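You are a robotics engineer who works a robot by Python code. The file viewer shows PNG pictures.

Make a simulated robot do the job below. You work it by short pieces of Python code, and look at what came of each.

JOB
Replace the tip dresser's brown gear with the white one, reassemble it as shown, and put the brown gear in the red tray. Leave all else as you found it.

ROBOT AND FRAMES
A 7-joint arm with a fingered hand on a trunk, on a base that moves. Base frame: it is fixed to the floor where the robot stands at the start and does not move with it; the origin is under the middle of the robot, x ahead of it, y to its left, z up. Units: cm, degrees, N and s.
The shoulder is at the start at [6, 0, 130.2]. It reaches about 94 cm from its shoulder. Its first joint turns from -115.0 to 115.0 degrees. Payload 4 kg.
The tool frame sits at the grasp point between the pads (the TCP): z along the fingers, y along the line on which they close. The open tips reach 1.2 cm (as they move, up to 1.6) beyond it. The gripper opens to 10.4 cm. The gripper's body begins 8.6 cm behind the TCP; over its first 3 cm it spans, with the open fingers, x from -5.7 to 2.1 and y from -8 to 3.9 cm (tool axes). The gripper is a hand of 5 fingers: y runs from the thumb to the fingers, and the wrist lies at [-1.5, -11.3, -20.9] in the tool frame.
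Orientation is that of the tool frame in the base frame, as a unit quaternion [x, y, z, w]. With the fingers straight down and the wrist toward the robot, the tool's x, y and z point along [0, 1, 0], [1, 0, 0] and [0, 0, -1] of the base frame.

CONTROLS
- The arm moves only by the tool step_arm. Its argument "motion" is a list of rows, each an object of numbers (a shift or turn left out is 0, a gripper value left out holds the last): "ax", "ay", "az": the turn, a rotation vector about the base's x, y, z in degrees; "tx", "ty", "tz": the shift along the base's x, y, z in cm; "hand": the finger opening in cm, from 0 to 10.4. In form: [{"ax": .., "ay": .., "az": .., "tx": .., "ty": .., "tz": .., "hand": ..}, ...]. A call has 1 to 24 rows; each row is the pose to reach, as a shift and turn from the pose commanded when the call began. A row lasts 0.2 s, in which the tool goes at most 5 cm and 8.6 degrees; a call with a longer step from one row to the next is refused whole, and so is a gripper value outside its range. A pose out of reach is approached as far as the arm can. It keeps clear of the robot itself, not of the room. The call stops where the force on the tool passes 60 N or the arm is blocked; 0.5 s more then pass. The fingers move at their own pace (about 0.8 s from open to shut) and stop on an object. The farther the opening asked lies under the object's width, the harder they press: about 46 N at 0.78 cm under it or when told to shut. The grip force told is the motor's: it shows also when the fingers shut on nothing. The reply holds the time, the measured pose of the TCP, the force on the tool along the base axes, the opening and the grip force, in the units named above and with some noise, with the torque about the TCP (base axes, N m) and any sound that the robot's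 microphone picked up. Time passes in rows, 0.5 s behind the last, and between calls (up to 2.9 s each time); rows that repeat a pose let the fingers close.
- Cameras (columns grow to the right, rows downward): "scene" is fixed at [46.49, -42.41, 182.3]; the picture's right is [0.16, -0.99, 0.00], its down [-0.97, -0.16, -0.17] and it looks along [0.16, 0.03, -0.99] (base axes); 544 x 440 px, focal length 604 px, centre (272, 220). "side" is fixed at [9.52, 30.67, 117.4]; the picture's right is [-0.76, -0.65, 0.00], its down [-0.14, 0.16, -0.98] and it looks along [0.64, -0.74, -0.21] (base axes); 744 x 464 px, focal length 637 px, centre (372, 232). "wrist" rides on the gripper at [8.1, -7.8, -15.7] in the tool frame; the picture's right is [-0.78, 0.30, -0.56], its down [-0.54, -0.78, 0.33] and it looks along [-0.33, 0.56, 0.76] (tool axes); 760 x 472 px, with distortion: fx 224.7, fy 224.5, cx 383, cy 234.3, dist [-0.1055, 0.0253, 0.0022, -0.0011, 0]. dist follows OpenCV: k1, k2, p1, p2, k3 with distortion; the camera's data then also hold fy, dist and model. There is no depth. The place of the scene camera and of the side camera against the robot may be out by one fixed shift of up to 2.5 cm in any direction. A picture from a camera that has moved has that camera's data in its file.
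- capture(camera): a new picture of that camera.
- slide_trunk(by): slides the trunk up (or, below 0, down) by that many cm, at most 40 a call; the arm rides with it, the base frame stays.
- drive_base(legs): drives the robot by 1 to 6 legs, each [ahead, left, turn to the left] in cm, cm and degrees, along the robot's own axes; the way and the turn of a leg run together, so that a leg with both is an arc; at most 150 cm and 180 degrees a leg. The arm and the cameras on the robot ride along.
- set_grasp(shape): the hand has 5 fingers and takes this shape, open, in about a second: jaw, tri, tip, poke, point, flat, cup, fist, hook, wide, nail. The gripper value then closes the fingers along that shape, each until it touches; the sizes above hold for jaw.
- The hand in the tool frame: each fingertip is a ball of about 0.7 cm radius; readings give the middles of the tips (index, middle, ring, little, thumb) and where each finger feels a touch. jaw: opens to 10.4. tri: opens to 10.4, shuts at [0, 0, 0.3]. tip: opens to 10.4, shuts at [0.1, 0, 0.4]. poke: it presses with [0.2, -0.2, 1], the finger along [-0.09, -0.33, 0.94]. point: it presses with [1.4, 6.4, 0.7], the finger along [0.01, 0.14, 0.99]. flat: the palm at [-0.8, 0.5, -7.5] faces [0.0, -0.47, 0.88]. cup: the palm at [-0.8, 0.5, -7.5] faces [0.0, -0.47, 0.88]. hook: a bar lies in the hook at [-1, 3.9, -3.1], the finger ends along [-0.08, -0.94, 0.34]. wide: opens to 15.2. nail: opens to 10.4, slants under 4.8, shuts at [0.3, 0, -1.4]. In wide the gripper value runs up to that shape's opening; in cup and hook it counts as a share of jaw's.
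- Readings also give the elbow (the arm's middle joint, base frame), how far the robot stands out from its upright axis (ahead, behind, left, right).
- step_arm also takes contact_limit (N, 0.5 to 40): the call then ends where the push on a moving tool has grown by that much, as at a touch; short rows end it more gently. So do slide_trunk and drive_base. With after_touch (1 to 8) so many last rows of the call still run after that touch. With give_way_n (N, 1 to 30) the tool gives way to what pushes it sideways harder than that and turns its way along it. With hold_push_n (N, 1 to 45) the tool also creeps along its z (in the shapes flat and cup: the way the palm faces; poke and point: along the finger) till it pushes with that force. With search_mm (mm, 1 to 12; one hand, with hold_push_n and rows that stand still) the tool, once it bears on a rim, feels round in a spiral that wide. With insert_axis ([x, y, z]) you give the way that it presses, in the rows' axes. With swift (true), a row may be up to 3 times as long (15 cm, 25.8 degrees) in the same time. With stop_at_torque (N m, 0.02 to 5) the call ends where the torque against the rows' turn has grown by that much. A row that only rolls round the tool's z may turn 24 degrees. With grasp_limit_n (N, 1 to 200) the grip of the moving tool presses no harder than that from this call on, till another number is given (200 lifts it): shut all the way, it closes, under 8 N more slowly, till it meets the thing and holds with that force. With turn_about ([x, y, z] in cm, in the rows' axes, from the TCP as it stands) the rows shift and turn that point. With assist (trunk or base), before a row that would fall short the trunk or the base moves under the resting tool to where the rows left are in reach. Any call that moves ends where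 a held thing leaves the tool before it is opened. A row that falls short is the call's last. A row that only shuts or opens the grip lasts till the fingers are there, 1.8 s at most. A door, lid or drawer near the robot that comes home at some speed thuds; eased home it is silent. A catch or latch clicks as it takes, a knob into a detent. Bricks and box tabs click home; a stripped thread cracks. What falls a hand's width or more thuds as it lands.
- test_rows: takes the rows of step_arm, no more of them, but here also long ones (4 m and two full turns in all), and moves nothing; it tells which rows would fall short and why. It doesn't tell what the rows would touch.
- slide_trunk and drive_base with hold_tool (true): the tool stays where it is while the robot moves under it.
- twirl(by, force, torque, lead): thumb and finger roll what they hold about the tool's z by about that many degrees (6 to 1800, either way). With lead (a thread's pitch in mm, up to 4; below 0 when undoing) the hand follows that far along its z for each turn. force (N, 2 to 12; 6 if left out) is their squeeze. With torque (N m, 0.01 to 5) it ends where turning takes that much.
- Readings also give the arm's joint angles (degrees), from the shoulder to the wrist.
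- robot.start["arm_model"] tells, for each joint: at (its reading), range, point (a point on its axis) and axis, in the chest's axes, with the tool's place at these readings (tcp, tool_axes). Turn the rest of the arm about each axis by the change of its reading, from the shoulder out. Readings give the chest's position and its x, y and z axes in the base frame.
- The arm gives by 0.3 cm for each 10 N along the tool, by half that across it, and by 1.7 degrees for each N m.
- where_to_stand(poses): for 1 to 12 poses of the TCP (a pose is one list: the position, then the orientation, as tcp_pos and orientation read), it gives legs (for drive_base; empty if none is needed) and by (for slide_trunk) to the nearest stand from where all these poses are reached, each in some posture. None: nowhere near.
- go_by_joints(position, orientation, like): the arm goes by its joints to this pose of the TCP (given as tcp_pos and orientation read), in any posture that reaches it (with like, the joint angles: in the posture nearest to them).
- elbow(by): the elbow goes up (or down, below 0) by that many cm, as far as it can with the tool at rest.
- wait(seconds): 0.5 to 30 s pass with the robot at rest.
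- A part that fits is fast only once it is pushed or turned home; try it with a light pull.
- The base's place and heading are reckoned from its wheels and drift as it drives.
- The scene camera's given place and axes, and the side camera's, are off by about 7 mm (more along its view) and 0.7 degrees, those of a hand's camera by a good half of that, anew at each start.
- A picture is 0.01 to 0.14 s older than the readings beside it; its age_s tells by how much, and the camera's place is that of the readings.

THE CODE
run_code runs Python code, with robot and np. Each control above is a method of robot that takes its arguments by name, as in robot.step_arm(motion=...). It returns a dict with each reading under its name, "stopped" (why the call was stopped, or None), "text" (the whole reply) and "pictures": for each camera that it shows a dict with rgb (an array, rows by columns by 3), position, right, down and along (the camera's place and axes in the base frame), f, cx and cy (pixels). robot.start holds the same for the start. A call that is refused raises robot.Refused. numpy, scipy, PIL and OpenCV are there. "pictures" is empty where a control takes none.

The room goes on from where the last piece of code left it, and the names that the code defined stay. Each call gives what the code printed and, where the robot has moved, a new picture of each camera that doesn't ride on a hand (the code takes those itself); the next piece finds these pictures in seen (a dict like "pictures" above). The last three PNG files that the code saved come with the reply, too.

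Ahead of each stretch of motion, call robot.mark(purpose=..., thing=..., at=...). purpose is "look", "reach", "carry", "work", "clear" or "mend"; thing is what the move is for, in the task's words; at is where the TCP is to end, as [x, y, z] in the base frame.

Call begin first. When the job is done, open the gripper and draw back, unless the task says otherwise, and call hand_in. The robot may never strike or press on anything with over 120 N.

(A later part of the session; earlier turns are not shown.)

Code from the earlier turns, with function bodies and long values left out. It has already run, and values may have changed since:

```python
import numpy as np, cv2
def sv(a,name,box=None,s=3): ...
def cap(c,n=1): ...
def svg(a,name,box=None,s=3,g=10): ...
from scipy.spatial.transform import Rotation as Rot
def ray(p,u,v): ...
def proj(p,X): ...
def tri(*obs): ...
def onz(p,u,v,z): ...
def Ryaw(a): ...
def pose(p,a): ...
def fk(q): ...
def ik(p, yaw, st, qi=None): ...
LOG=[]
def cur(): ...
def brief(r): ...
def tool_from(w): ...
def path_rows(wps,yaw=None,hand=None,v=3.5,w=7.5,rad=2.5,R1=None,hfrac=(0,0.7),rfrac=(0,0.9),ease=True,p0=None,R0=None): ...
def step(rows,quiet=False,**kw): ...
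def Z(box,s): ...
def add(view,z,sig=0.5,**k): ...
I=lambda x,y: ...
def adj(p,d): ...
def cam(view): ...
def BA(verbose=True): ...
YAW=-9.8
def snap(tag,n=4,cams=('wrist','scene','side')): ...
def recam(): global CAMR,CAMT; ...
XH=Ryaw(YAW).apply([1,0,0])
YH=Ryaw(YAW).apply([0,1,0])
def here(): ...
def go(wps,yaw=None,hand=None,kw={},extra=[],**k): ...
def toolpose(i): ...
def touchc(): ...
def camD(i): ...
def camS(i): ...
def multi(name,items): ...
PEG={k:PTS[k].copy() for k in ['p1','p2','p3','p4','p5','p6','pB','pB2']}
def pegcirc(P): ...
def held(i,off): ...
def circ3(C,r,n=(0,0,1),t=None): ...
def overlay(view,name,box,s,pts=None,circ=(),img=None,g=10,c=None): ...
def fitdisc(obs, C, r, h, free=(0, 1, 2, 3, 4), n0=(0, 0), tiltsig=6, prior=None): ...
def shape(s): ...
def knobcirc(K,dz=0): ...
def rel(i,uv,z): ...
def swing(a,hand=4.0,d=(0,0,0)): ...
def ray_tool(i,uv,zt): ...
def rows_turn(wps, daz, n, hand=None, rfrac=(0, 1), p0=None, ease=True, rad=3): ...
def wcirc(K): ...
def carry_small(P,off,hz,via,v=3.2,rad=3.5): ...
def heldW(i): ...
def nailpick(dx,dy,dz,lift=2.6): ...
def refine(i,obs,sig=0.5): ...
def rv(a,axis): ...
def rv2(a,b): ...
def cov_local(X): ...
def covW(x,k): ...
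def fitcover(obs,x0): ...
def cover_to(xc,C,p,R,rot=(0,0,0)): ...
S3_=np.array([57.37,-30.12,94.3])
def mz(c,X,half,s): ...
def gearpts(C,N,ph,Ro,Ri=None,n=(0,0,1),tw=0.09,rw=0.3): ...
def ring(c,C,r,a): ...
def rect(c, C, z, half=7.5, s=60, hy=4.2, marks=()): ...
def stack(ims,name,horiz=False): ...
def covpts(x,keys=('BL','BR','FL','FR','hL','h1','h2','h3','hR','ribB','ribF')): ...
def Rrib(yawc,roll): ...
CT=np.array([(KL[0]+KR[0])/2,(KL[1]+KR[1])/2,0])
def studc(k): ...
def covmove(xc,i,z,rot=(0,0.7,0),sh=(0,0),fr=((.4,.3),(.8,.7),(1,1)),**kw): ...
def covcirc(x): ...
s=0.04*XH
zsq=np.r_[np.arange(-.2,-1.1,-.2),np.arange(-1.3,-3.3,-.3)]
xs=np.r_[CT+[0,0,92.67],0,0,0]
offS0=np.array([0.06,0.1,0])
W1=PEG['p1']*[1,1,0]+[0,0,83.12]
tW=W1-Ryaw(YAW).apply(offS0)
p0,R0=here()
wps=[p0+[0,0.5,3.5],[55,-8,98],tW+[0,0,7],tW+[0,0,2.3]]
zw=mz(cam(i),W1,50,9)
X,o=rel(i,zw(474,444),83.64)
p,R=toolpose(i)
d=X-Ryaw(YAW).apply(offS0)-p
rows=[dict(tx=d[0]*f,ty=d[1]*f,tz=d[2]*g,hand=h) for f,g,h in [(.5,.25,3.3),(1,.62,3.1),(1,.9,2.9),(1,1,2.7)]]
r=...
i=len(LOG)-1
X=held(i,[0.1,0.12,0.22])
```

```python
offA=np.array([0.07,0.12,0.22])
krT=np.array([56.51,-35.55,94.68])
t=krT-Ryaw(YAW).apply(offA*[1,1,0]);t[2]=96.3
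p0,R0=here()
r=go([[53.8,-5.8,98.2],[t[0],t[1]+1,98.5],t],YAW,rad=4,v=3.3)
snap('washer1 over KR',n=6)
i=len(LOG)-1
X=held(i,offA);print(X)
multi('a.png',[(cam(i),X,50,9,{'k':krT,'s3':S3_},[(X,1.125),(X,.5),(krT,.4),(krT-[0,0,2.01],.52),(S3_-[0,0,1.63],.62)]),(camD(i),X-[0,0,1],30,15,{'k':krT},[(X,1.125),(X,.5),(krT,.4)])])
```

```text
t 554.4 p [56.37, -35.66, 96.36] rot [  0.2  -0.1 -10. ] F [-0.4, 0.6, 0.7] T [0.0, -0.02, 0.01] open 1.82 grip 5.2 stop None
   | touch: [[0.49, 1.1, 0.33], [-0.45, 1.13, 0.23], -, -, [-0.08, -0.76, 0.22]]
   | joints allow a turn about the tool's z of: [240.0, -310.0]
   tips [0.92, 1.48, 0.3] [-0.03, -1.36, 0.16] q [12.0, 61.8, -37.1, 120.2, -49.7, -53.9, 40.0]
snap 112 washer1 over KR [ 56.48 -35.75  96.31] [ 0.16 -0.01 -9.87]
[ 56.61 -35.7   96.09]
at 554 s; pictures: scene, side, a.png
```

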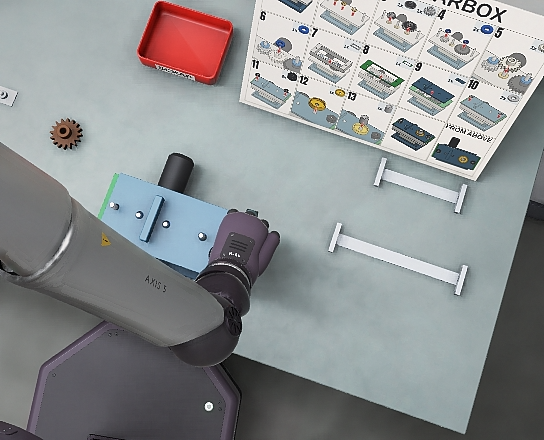

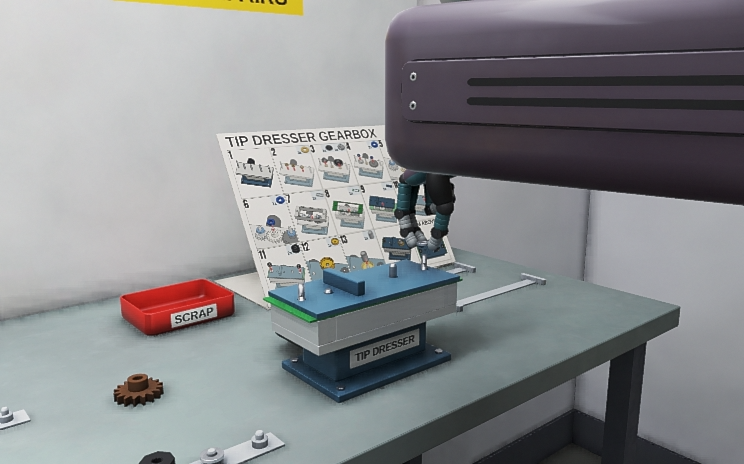

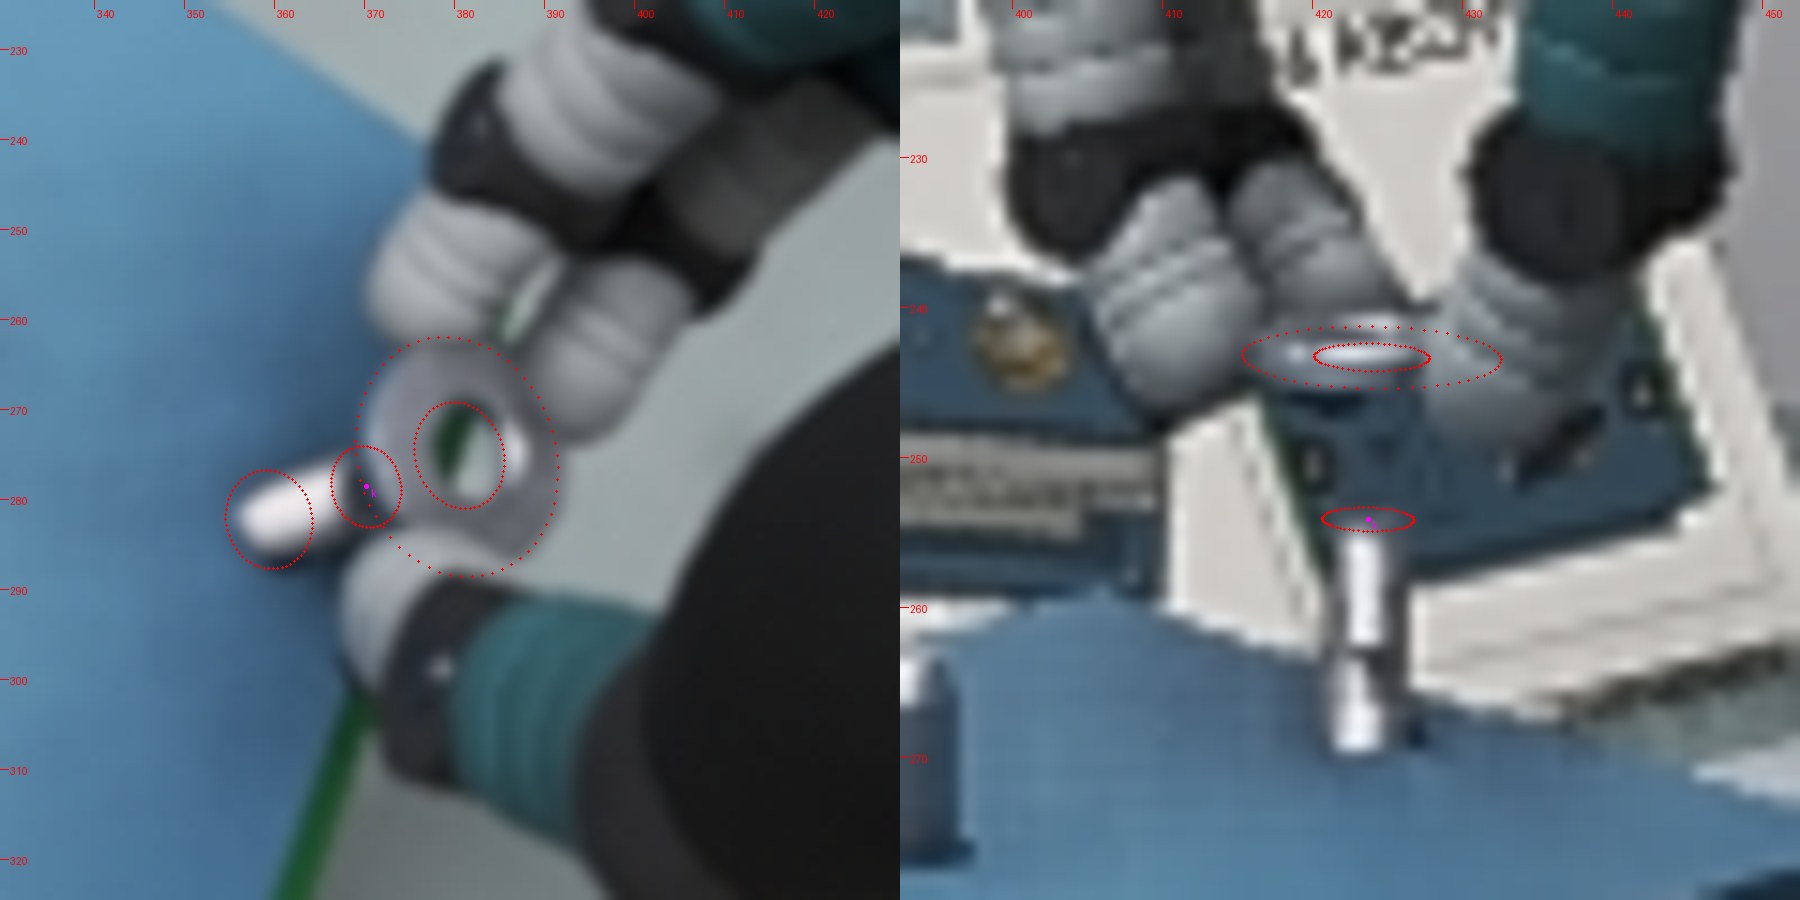

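```python
d=np.array([-0.08,0.14])
step([dict(tx=d[0],ty=d[1],tz=-0.4),dict(tx=d[0],ty=d[1],tz=-0.9)],quiet=True)
r=step([dict(tz=z) for z in (-.2,-.4,-.6,-.85,-1.15,-1.4,-1.55)],contact_limit=2.5)
snap('washer1 on KR',n=6)
i=len(LOG)-1
X=held(i,offA);print(X)
multi('a.png',[(cam(i),X,50,9,{'k':krT},[(X,1.125),(X,.5),(krT,.4)]),(camD(i),X,30,15,{'k':krT},[(X,1.125),(X,.5),(krT,.4)])])
```

```text
t 557.7 p [56.35, -35.44, 93.9] rot [  0.2  -0.1 -10. ] F [0.7, -0.3, 0.5] T [0.01, 0.0, -0.01] open 1.14 grip 0.1 stop stopped in row 7: the held thing left the tool; the commanded pose is now the measured one
   | touch: [-, -, -, -, [0.47, -1.66, 1.22]]
   | joints allow a turn about the tool's z of: [240.0, -310.0]
   | stopped in row 7: the held thing left the tool; the commanded pose is now the measured one
   tips [0.79, 1.17, 0.39] [-0.03, -1.42, 0.3] q [12.8, 66.1, -35.2, 118.6, -45.9, -55.1, 37.6]
snap 113 washer1 on KR [ 56.34 -35.44  93.88] [ 0.17 -0.1  -9.91]
[ 56.47 -35.39  93.67]
at 558 s; pictures: scene, side, a.png
```

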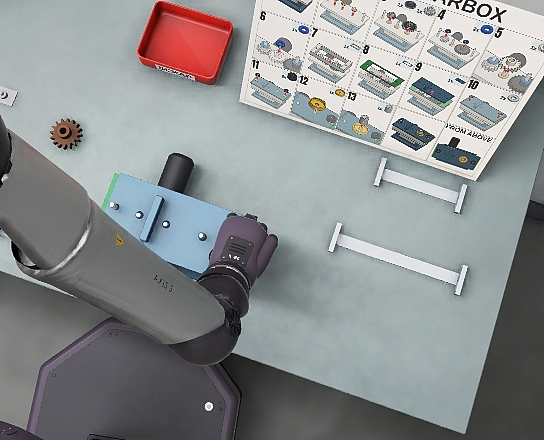

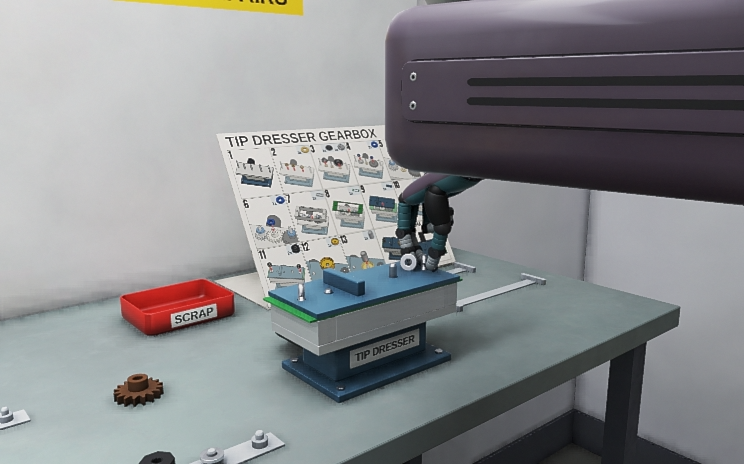

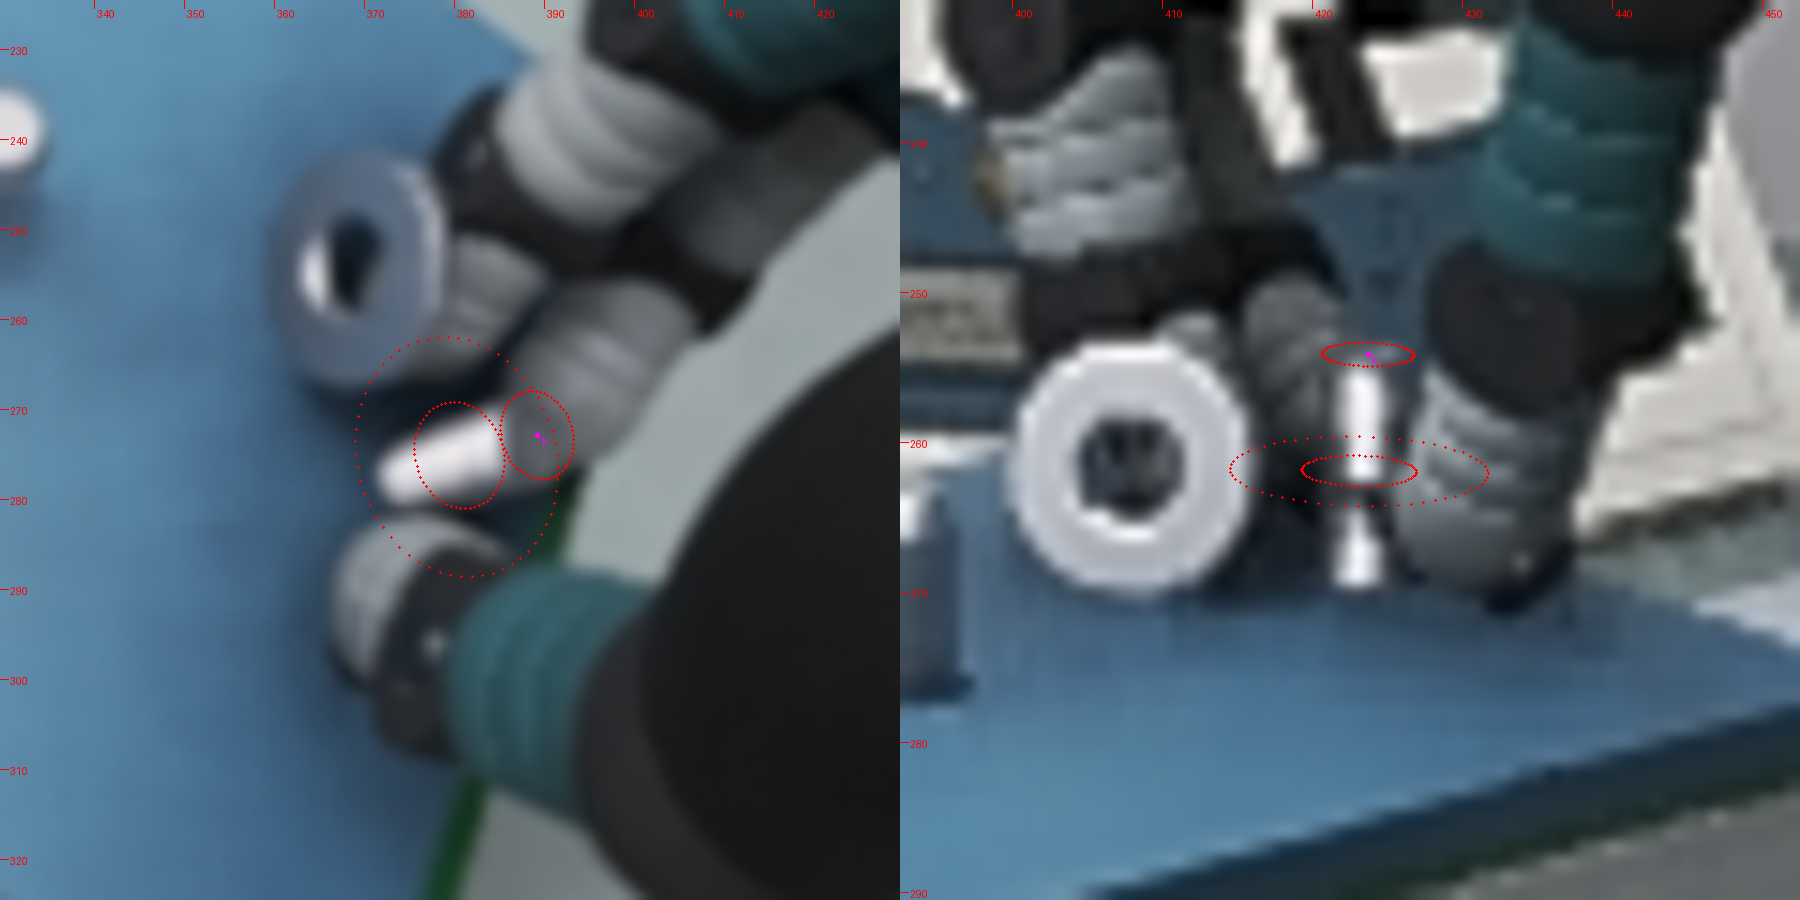

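```python
i=113;X=held(i,offA)
zw=mz(cam(i),X,50,9);zd=mz(camD(i),X,30,15)
Xw,e=tri((cam(i),*zw(353,267)),(camD(i),*zd(231,465)));print(Xw,e)
ow=[zw(*p) for p in [(375,150),(420,172),(443,230),(442,290),(415,350),(370,385),(320,385),(285,345),(270,280),(285,210),(325,163)]]
od=[zd(*p) for p in [(235,341),(310,372),(348,460),(320,545),(235,592),(150,560),(108,470),(140,385)]]
best=None
for n0 in [(-70,70),(-60,80),(-80,60)]:
    x,n=fitdisc([(cam(i),0,ow),(camD(i),0,od)],Xw,1.125,0.28,n0=n0,tiltsig=500);print(n,'along XH',(x[:3]-krT)@XH,'along YH',(x[:3]-krT)@YH)
p,R=toolpose(i)
for t in LOG[i]['r']['fingertips'][:2]+LOG[i]['r']['fingertips'][4:]: print(p+R.apply(t))
multi('a.png',[(cam(i),X,90,5,{'k':krT,'s3':S3_},[circ3(x[:3],1.125,n)]),(camS(i),X,45,10,{'k':krT},[circ3(x[:3],1.125,n)])])
```

```text
[ 57.77 -33.82  93.82] [0.01 0.01]
fit [ 57.78 -33.85  93.79 -47.22  73.81   1.12   0.28] rms px 0.22533548985668295
[-0.29  0.92  0.27] along XH 1.895301398538478 along YH 0.9644733431121049
fit [ 57.78 -33.85  93.79 -47.14  73.79   1.12   0.28] rms px 0.2252665006332479
[-0.29  0.92  0.27] along XH 1.8953664400353254 along YH 0.9643624637152638
fit [ 57.78 -33.85  93.79 -47.22  73.81   1.12   0.28] rms px 0.22533548987553065
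[-0.29  0.92  0.27] along XH 1.8953018282364362 along YH 0.9644729144701774
[ 57.63 -34.86  93.5 ]
[ 57.41 -36.51  93.46]
[ 54.93 -35.22  93.58]
at 558 s; pictures: a.png
```

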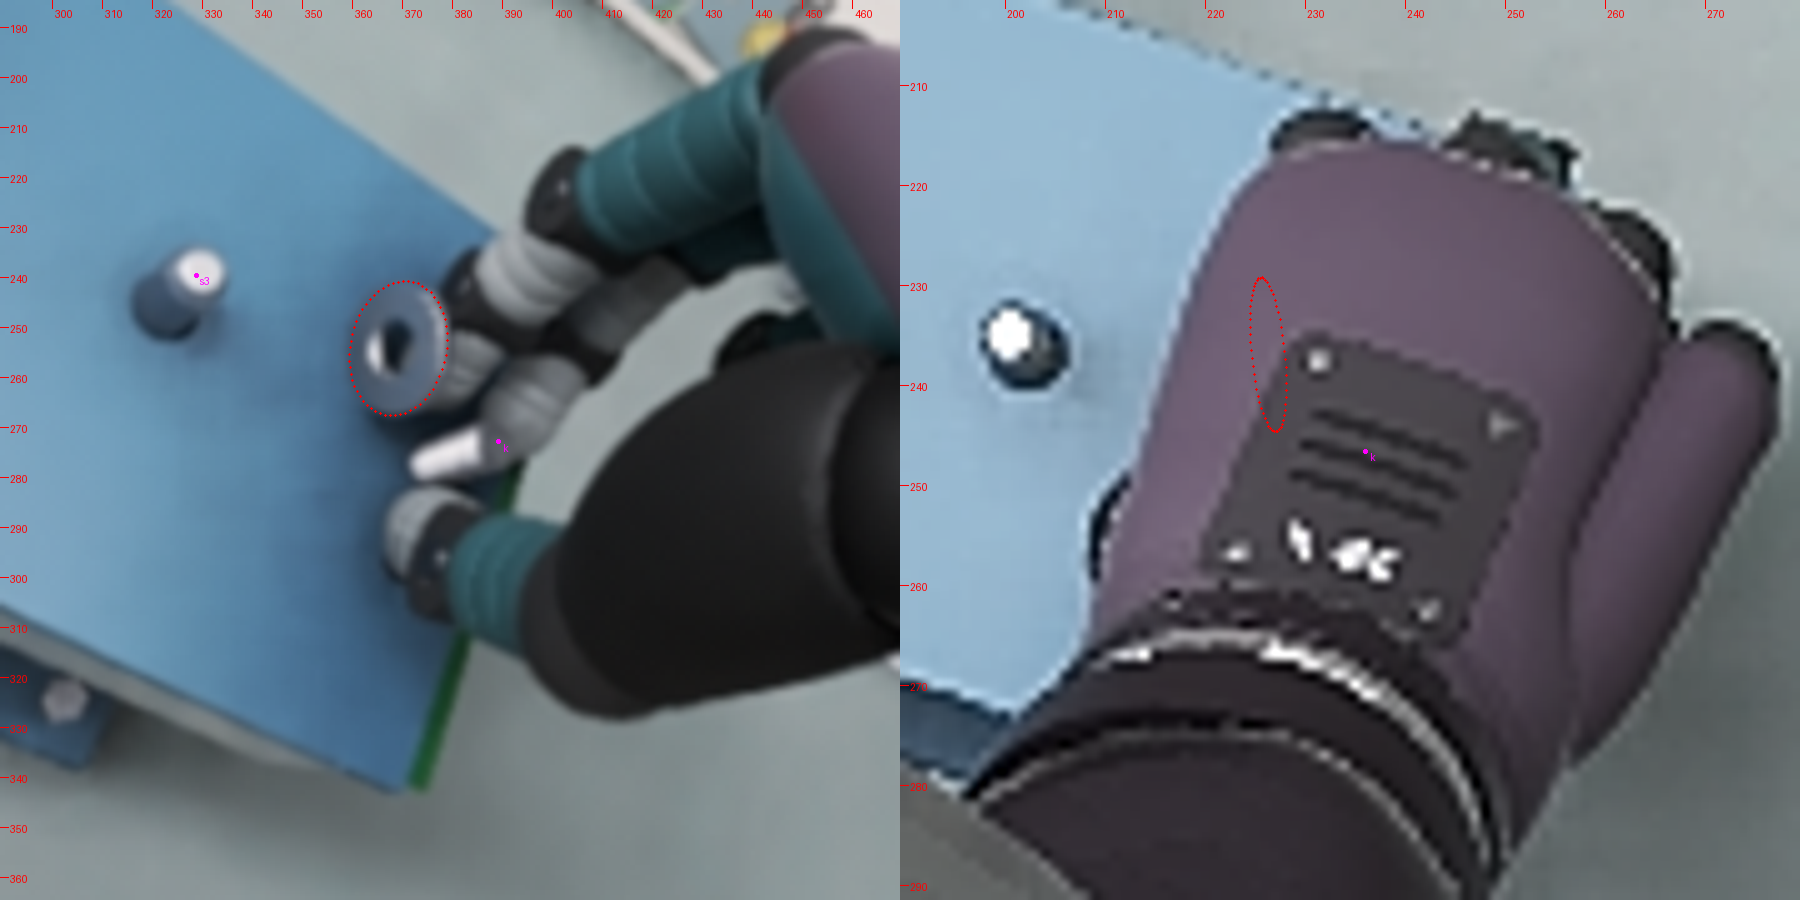

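```python
for k in range(len(LOG)):
    r=LOG[k]['r']
    if r.get('shape')=='nail': print(k,LOG[k]['tag'],r['tcp_pos'],np.degrees((Rot.from_quat(r['orientation'])*Ryaw(0).inv()).as_rotvec()).round(0),r['opening'],r['gripper_force'],r['ft_force'],r['fingertips'],r.get('touch'))
```

```text
39 overWL [59.92, -16.9, 95.45] [  0.  -0. -10.] 3.15 0.0 [-0.2, -0.7, 0.1] [[0.21, 2.2, -1.38], [-0.85, -0.4, -4.66], [-2.52, -0.74, -5.61], [-3.59, -0.82, -6.21], [0.18, -2.35, -1.44]] None
40 WLdown [59.73, -16.96, 92.13] [  0.  -0. -10.] 3.36 0.1 [0.4, 0.7, -0.4] [[0.18, 2.48, -1.41], [-0.85, -0.4, -4.66], [-2.52, -0.72, -5.52], [-3.59, -0.82, -6.21], [0.18, -2.35, -1.44]] None
41 WLshut [59.79, -16.95, 92.12] [  0.  -0. -10.] 2.05 5.0 [2.5, -1.7, 2.0] [[0.35, 1.4, -1.38], [-0.95, -0.4, -4.72], [-2.49, -0.72, -5.6], [-3.64, -0.77, -6.33], [0.22, -1.93, -1.65]] [[0.4, 1.22, -0.84], None, None, None, None]
42 WLshut2 [59.81, -16.94, 91.98] [  0.  -0. -10.] 1.21 5.1 [2.5, -0.9, 1.4] [[0.35, 1.34, -1.3], [-0.85, -0.3, -5.68], [-2.44, -0.54, -6.47], [-3.57, -0.52, -6.92], [0.34, -1.47, -1.64]] [[0.47, 0.88, -0.69], None, None, None, [0.2, -1.05, -0.81]]
43 WLlift [59.82, -16.9, 94.63] [  0.  -0. -10.] 1.18 5.0 [0.4, -0.6, -0.3] [[0.32, 1.3, -1.29], [-0.85, -0.3, -5.68], [-2.44, -0.54, -6.47], [-3.57, -0.52, -6.92], [0.33, -1.49, -1.5]] [[0.34, 0.79, -0.66], None, None, None, [0.19, -1.13, -0.84]]
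44 hover2 [54.56, -0.47, 83.66] [  0.  -0. -10.] 1.18 4.7 [-0.5, 0.4, -0.8] [[0.32, 1.3, -1.29], [-0.85, -0.3, -5.68], [-2.44, -0.54, -6.47], [-3.57, -0.52, -6.92], [0.33, -1.49, -1.5]] [[0.16, 0.78, -0.71], None, None, None, [0.23, -1.1, -0.83]]
45 seat2 [54.62, -0.62, 82.35] [  0.  -0. -10.] 1.18 4.7 [-0.8, 0.4, -0.5] [[0.32, 1.3, -1.29], [-0.85, -0.3, -5.68], [-2.44, -0.54, -6.47], [-3.57, -0.52, -6.92], [0.33, -1.49, -1.5]] [[0.31, 0.86, -0.65], None, None, None, [0.17, -1.23, -0.79]]
46 WLparked [54.63, -0.37, 84.86] [  0.  -0. -10.] 3.29 0.1 [-0.7, 0.1, -0.2] [[0.18, 2.34, -1.4], [-0.93, -0.3, -4.73], [-2.49, -0.69, -5.5], [-3.57, -0.89, -6.23], [0.19, -2.35, -1.49]] None
47 overWR [56.7, -35.79, 95.08] [  0.   0. -10.] 3.29 0.1 [0.0, 0.0, 0.2] [[0.18, 2.34, -1.4], [-0.93, -0.3, -4.73], [-2.49, -0.69, -5.5], [-3.57, -0.89, -6.23], [0.19, -2.35, -1.49]] None
48 WRshut [56.39, -35.95, 92.04] [  0.   0. -10.] 1.53 5.2 [1.9, -2.4, 2.6] [[0.31, 1.47, -1.37], [-0.89, -0.34, -5.66], [-2.52, -0.59, -6.4], [-3.63, -0.64, -6.95], [0.3, -1.58, -1.46]] [[0.58, 1.04, -0.77], None, None, None, [0.37, -1.07, -0.73]]
49 WRlift [56.57, -35.79, 94.62] [ -0.   0. -10.] 1.54 3.1 [0.4, 0.1, -0.3] [[0.28, 1.42, -1.37], [-0.91, -0.32, -5.55], [-2.52, -0.68, -6.34], [-3.63, -0.64, -6.95], [0.19, -1.78, -1.51]] [[0.46, 1.05, -0.74], None, None, None, [0.08, -1.21, -0.73]]
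50 hover1 [56.28, -35.62, 94.88] [ -0.   0. -10.] 0.64 0.1 [0.5, -0.9, -0.2] [[0.44, 0.81, -1.33], [-0.88, -0.37, -4.72], [-2.56, -0.72, -5.57], [-3.75, -0.78, -6.17], [0.33, -1.2, -1.49]] None
51 overWX [55.63, -33.7, 92.93] [ -0.   0. -10.] 3.11 0.0 [-0.3, -0.1, 0.1] [[0.17, 2.31, -1.35], [-0.89, -0.24, -4.75], [-2.56, -0.72, -5.57], [-3.75, -0.78, -6.17], [0.16, -2.43, -1.52]] None
52 WXshut [55.47, -33.43, 92.05] [ -0.   0. -10.] 1.36 4.9 [0.4, 0.0, 2.2] [[0.41, 1.28, -1.27], [-0.86, -0.31, -5.75], [-2.65, -0.57, -6.45], [-3.72, -0.63, -6.97], [0.28, -1.92, -1.46]] [[0.14, 0.74, -0.71], None, None, None, [0.13, -1.4, -0.71]]
53 WXlift [55.64, -33.63, 92.88] [ -0.   0. -10.] 1.36 2.6 [0.8, 0.0, 0.1] [[0.23, 1.14, -1.27], [-0.9, -0.41, -5.36], [-2.5, -0.53, -6.23], [-3.57, -0.66, -6.67], [0.19, -1.94, -1.4]] [[0.02, 0.57, -0.69], None, None, None, [0.37, -1.46, -0.7]]
54 WXlift2 [55.64, -33.63, 92.87] [ -0.   0. -10.] 1.36 2.6 [0.6, -0.1, -1.0] [[0.23, 1.14, -1.27], [-0.9, -0.41, -5.36], [-2.5, -0.53, -6.23], [-3.57, -0.66, -6.67], [0.19, -1.94, -1.4]] [[0.05, 0.62, -0.72], None, None, None, [0.35, -1.52, -0.76]]
55 hover1 [54.67, -8.66, 95.9] [ -0.   0. -10.] 0.21 0.1 [0.7, -0.4, 0.5] [[0.33, 0.53, -1.29], [-0.85, -0.4, -4.69], [-2.48, -0.77, -5.59], [-3.56, -0.77, -6.22], [0.21, -1.27, -1.5]] None
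56 lost [54.67, -8.66, 95.9] [ -0.   0. -10.] 0.21 0.1 [0.7, -0.4, 0.5] [[0.33, 0.53, -1.29], [-0.85, -0.4, -4.69], [-2.48, -0.77, -5.59], [-3.56, -0.77, -6.22], [0.21, -1.27, -1.5]] None
57 overWY [56.78, -1.49, 83.07] [-0.  0. 85.] 3.24 0.0 [0.2, 0.0, -1.0] [[0.26, 2.29, -1.31], [-0.85, -0.4, -4.69], [-2.48, -0.77, -5.59], [-3.56, -0.77, -6.22], [0.19, -2.38, -1.45]] None
58 WYdown [56.92, -1.42, 81.32] [ 0.  0. 85.] 3.26 0.2 [0.7, 0.9, 3.2] [[0.2, 2.24, -1.41], [-0.85, -0.4, -4.69], [-2.48, -0.77, -5.59], [-3.56, -0.77, -6.22], [0.19, -2.38, -1.45]] [[0.62, 1.86, -0.69], None, None, None, None]
59 WYshut [57.03, -1.48, 81.37] [-0.  0. 85.] 1.6 4.7 [0.4, -0.5, 2.4] [[0.38, 1.53, -1.47], [-0.92, -0.43, -5.52], [-2.41, -0.6, -6.21], [-3.62, -0.8, -6.75], [0.27, -1.66, -1.47]] [[0.22, 0.93, -0.99], None, None, None, [0.22, -1.12, -1.06]]
60 WYlift [57.0, -1.37, 81.51] [-0.  0. 85.] 1.53 6.2 [0.4, 0.6, -0.4] [[0.38, 1.46, -1.35], [-0.9, -0.41, -5.76], [-2.56, -0.49, -6.59], [-3.66, -0.54, -6.96], [0.27, -1.66, -1.47]] [[0.21, 0.98, -0.86], None, None, None, [0.17, -1.06, -0.83]]
61 hover1 [53.69, -5.44, 83.78] [ -0.   0. -10.] 1.45 5.7 [1.0, 0.4, 0.4] [[0.33, 1.4, -1.33], [-0.93, -0.16, -5.91], [-2.51, -0.34, -6.49], [-3.66, -0.54, -6.96], [0.27, -1.66, -1.47]] [[0.14, 1.02, -0.78], None, None, None, [0.18, -1.12, -0.82]]
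62 seat1 [53.66, -5.55, 82.44] [ -0.   0. -10.] 1.44 6.5 [-0.5, 1.6, 0.5] [[0.33, 1.4, -1.33], [-0.93, -0.16, -5.91], [-2.51, -0.34, -6.49], [-3.66, -0.54, -6.96], [0.27, -1.66, -1.47]] [[0.15, 0.93, -0.82], None, None, None, [0.22, -1.04, -0.79]]
63 WRparked [53.69, -5.54, 84.91] [ -0.   0. -10.] 3.2 0.0 [-0.8, -0.6, -0.3] [[0.2, 2.41, -1.26], [-0.87, -0.32, -4.88], [-2.58, -0.74, -5.55], [-3.6, -0.8, -6.26], [0.24, -2.36, -1.42]] None
at 558 s; pictures: none, as the robot has not moved
```

```python
robot.mark(purpose='mend',thing='washer standing on the cover: lay it flat',at=[56.35,-34.65,94.0])
r=step([dict(ty=0.15,tz=0.08,hand=1.4),dict(ty=0.35,tz=0.1,hand=1.6),dict(ty=0.55,tz=0.1,hand=1.75),dict(ty=0.75,tz=0.1,hand=1.8)])
snap('washer nudged',n=6)
i=len(LOG)-1
X=np.array([57.4,-33,93.2])
multi('a.png',[(cam(i),X,60,7,{'k':krT,'s3':S3_},[]),(camD(i),X,36,13,{'k':krT},[])])
```

```text
t 559.0 p [56.35, -34.72, 94.05] rot [ 0.2 -0.1 -9.8] F [0.8, 0.1, -0.7] T [0.02, -0.02, 0.0] open 1.6 grip 0.0 stop None
   | joints allow a turn about the tool's z of: [240.0, -310.0]
   tips [0.77, 1.58, 0.39] [0.04, -1.57, 0.26] q [11.9, 65.5, -34.8, 119.6, -44.9, -54.9, 37.1]
snap 114 washer nudged [ 56.44 -34.68  94.1 ] [ 0.18 -0.18 -9.81]
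at 559 s; pictures: scene, side, a.png
```

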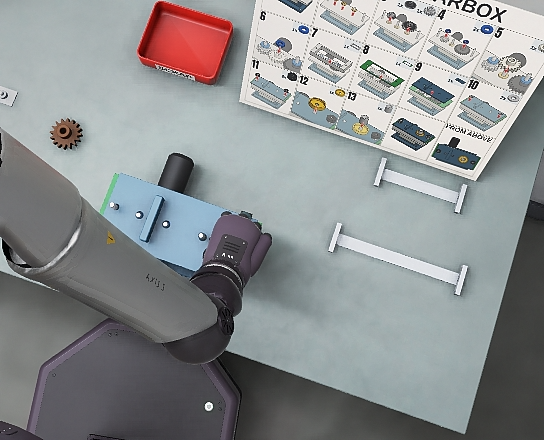

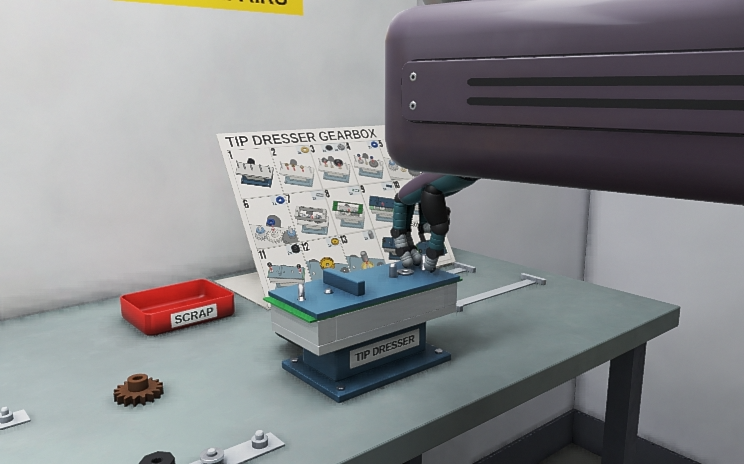

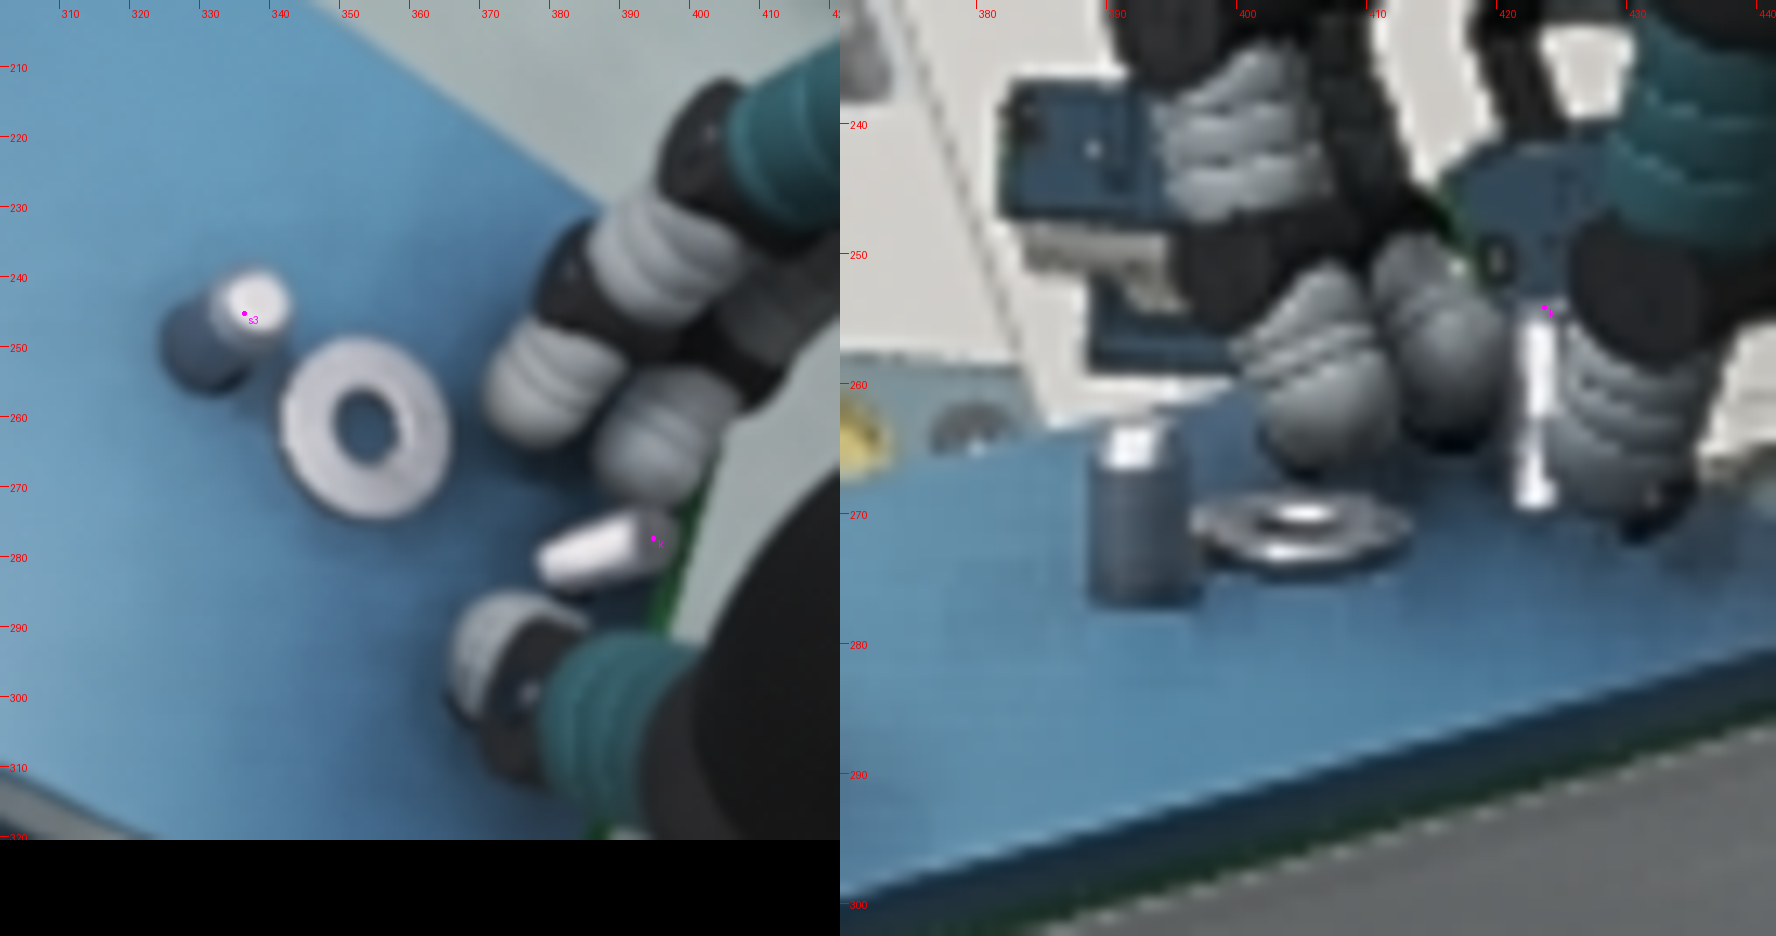

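```python
i=114;X=np.array([57.4,-33,93.2]);zw=mz(cam(i),X,60,7);zd=mz(camD(i),X,36,13)
refine(i,{tuple(krT):zw(648,536),(57.37,-30.12,94.4):zw(257,301)})
Wx=onz(cam(i),*zw(366,426),92.95);print(Wx,tri((cam(i),*zw(366,426)),(camD(i),*zd(460,513))))
offN=np.array([0.25,-0.08,0])
t=Wx-Ryaw(YAW).apply(offN);t[2]=95.6
robot.mark(purpose='mend',thing='washer lying on the cover: pick it up with the nails',at=[float(t[0]),float(t[1]),92.0])
p0,R0=here()
r=go([p0+[0,-0.1,2.3],[t[0],t[1],96.6]],YAW,None,v=2.0,rad=1)
shape('nail')
r=step([dict(hand=7),dict(hand=4.5,tz=-0.2),dict(hand=3.25,tz=-0.9),dict(hand=3.25,tz=-1.9),dict(hand=3.25,tz=-2.9),dict(hand=3.25,tz=-3.4)])
snap('nail over washer',n=6)
i=len(LOG)-1
multi('a.png',[(cam(i),Wx,60,7,{'k':krT,'s3':S3_},[(Wx,1.125),(Wx,.5)]),(camD(i),Wx+[0,0,2],45,11,{'k':krT},[(Wx,1.125)])])
```

```text
refine 114 [-0.01  0.05 -0.13  0.    0.01 -0.09] res 0.7918690765687302 tool [ 56.33 -34.64  94.18]
[ 57.15 -32.36  92.95] (array([ 57.07, -32.28,  93.15]), array([0., 0.]))
t 560.0 p [57.28, -32.56, 96.57] rot [  0.2  -0.1 -10. ] F [0.4, 0.4, -0.1] T [0.0, 0.02, -0.01] open 1.6 grip 0.0 stop None
   | joints allow a turn about the tool's z of: [240.0, -320.0]
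   tips [0.77, 1.58, 0.39] [0.04, -1.57, 0.26] q [8.2, 60.2, -35.0, 123.0, -45.2, -51.7, 38.4]
t 563.4 p [57.27, -32.47, 93.19] rot [  0.2  -0.1 -10. ] F [-0.3, 0.7, -0.1] T [0.02, -0.01, -0.04] open 3.27 grip 0.1 stop None
   | joints allow a turn about the tool's z of: [240.0, -310.0]
   tips [0.16, 2.13, -1.37] [0.09, -2.5, -1.52] q [8.6, 66.6, -33.4, 120.4, -40.4, -54.3, 36.4]
snap 115 nail over washer [ 57.25 -32.61  93.18] [ 0.18 -0.14 -9.86]
at 563 s; pictures: scene, side, a.png
```

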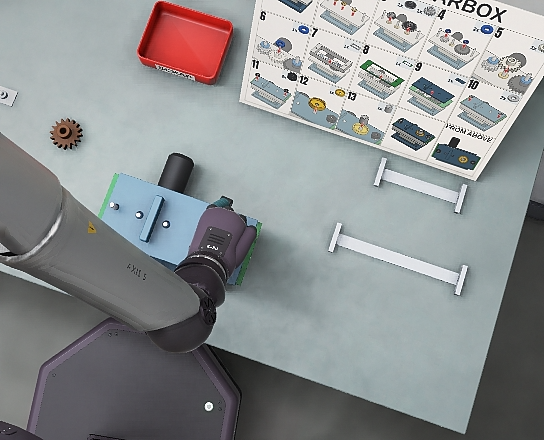

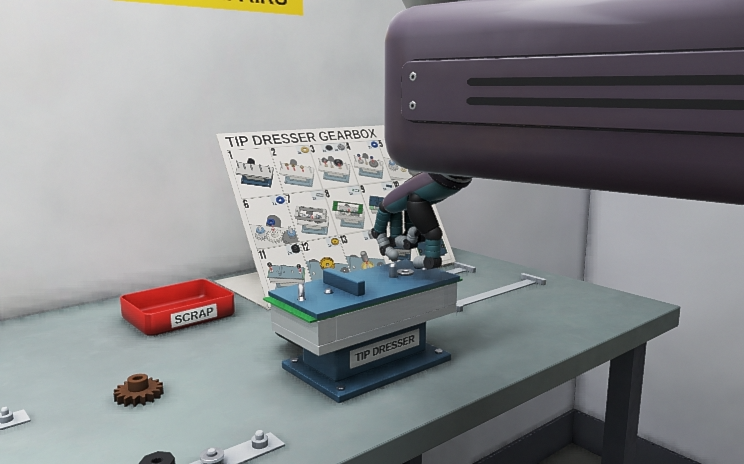

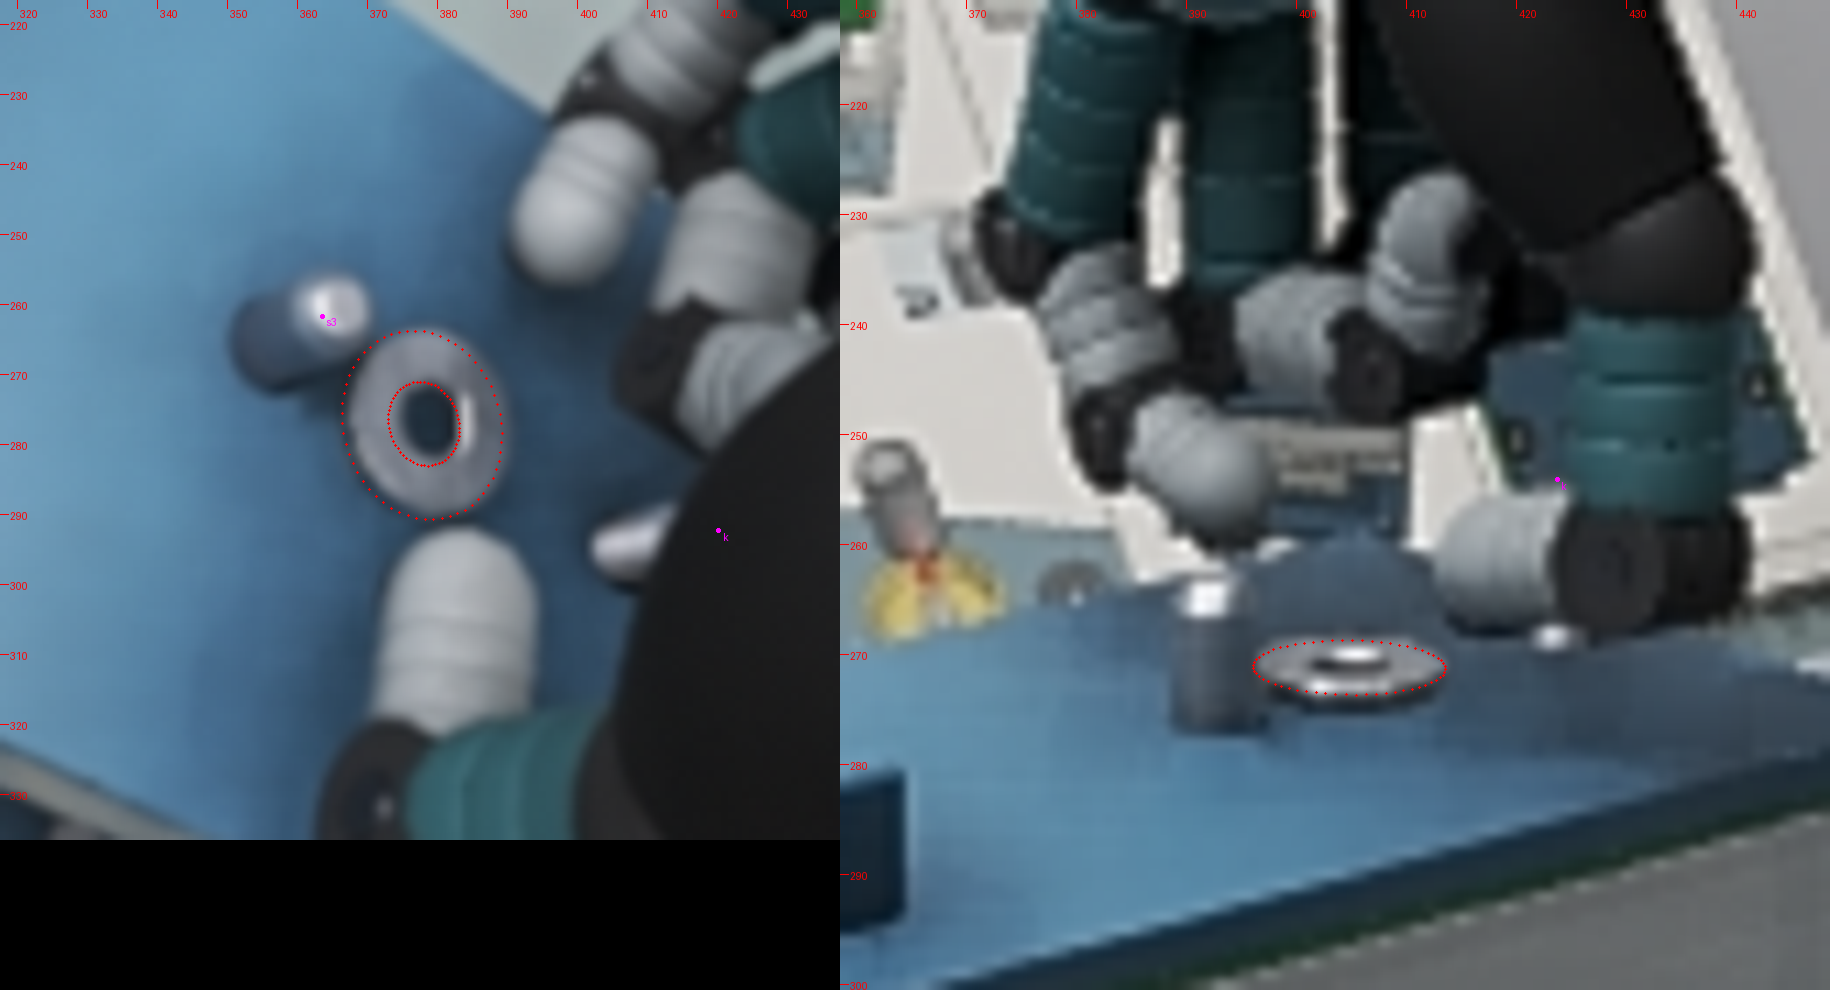

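```python
i=115;zw=mz(cam(i),Wx,60,7)
X,o=rel(i,zw(431,421),92.97);print(X,o)
d=Ryaw(YAW).apply((o-np.array([0.23,-0.13,0]))*[1,1,0]);print(d)
r=nailpick(d[0],d[1],1.0)
snap('nail shut')
r=step([dict(tz=0.15),dict(tz=0.35),dict(tz=0.5)])
r=step([dict(hand=0),{},{}],grasp_limit_n=6.5)
snap('nail lift',n=6)
i=len(LOG)-1
X=held(i,[0.23,-0.12,-0.92])
multi('a.png',[(cam(i),X,50,9,{'k':krT,'s3':S3_},[(X,1.125),(X,.5)]),(camD(i),X,32,14,{'k':krT},[(X,1.125),(X,.5)])])
```

```text
[ 57.2  -32.43  92.97] [ 0.17 -0.08  0.21]
[ 0.04 -0.07  0.  ]
t 566.5 p [57.29, -32.59, 92.0] rot [  0.2  -0.2 -10. ] F [-0.9, 0.8, 4.6] T [0.03, -0.07, 0.03] open 3.11 grip 0.1 stop None
   | mean force: [-0.21, 0.2, 2.71]
   | touch: [[0.63, 1.93, -0.74], -, -, -, [0.13, -2.37, -0.75]]
   | joints allow a turn about the tool's z of: [240.0, -310.0]
   tips [0.23, 2.35, -1.46] [0.06, -2.41, -1.51] q [9.3, 68.8, -32.5, 119.0, -39.0, -54.9, 35.6]
t 568.6 p [57.17, -32.57, 92.01] rot [ 0.2 -0.1 -9.8] F [-1.8, -0.6, 3.4] T [-0.04, -0.01, -0.01] open 1.52 grip 5.4 stop None
   | mean force: [0.07, 0.12, 2.99]
   | touch: [[0.29, 0.58, -0.9], -, -, -, [0.17, -1.4, -0.78]]
   | joints allow a turn about the tool's z of: [240.0, -310.0]
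   tips [0.41, 1.06, -1.45] [0.18, -1.97, -1.47] q [9.3, 68.7, -32.5, 119.1, -39.2, -54.7, 35.6]
snap 116 nail shut [ 57.27 -32.7   92.02] [ 0.21 -0.15 -9.74]
t 569.6 p [57.12, -32.79, 92.36] rot [ 0.2 -0.1 -9.8] F [-0.1, 0.6, -0.7] T [-0.02, 0.01, -0.02] open 1.49 grip 4.7 stop None
   | touch: [[0.22, 0.57, -0.78], -, -, -, [0.12, -1.44, -0.68]]
   | joints allow a turn about the tool's z of: [240.0, -310.0]
   tips [0.26, 1.13, -1.31] [0.18, -1.97, -1.47] q [9.3, 68.0, -32.7, 119.5, -39.6, -54.6, 35.7]
t 570.3 p [57.12, -32.8, 92.38] rot [  0.2  -0.1 -10. ] F [-0.4, -0.3, -1.0] T [0.01, -0.02, -0.03] open 1.3 grip 6.5 stop None
   | mean force: [0.17, -0.02, -0.1]
   | touch: [[0.21, 0.73, -0.68], -, -, -, [0.15, -1.43, -0.67]]
   | joints allow a turn about the tool's z of: [240.0, -310.0]
   tips [0.26, 1.13, -1.31] [0.11, -1.84, -1.36] q [9.3, 68.0, -32.7, 119.5, -39.6, -54.6, 35.8]
snap 117 nail lift [ 57.24 -32.74  92.35] [ 0.2  -0.09 -9.87]
at 570 s; pictures: scene, side, a.png
```

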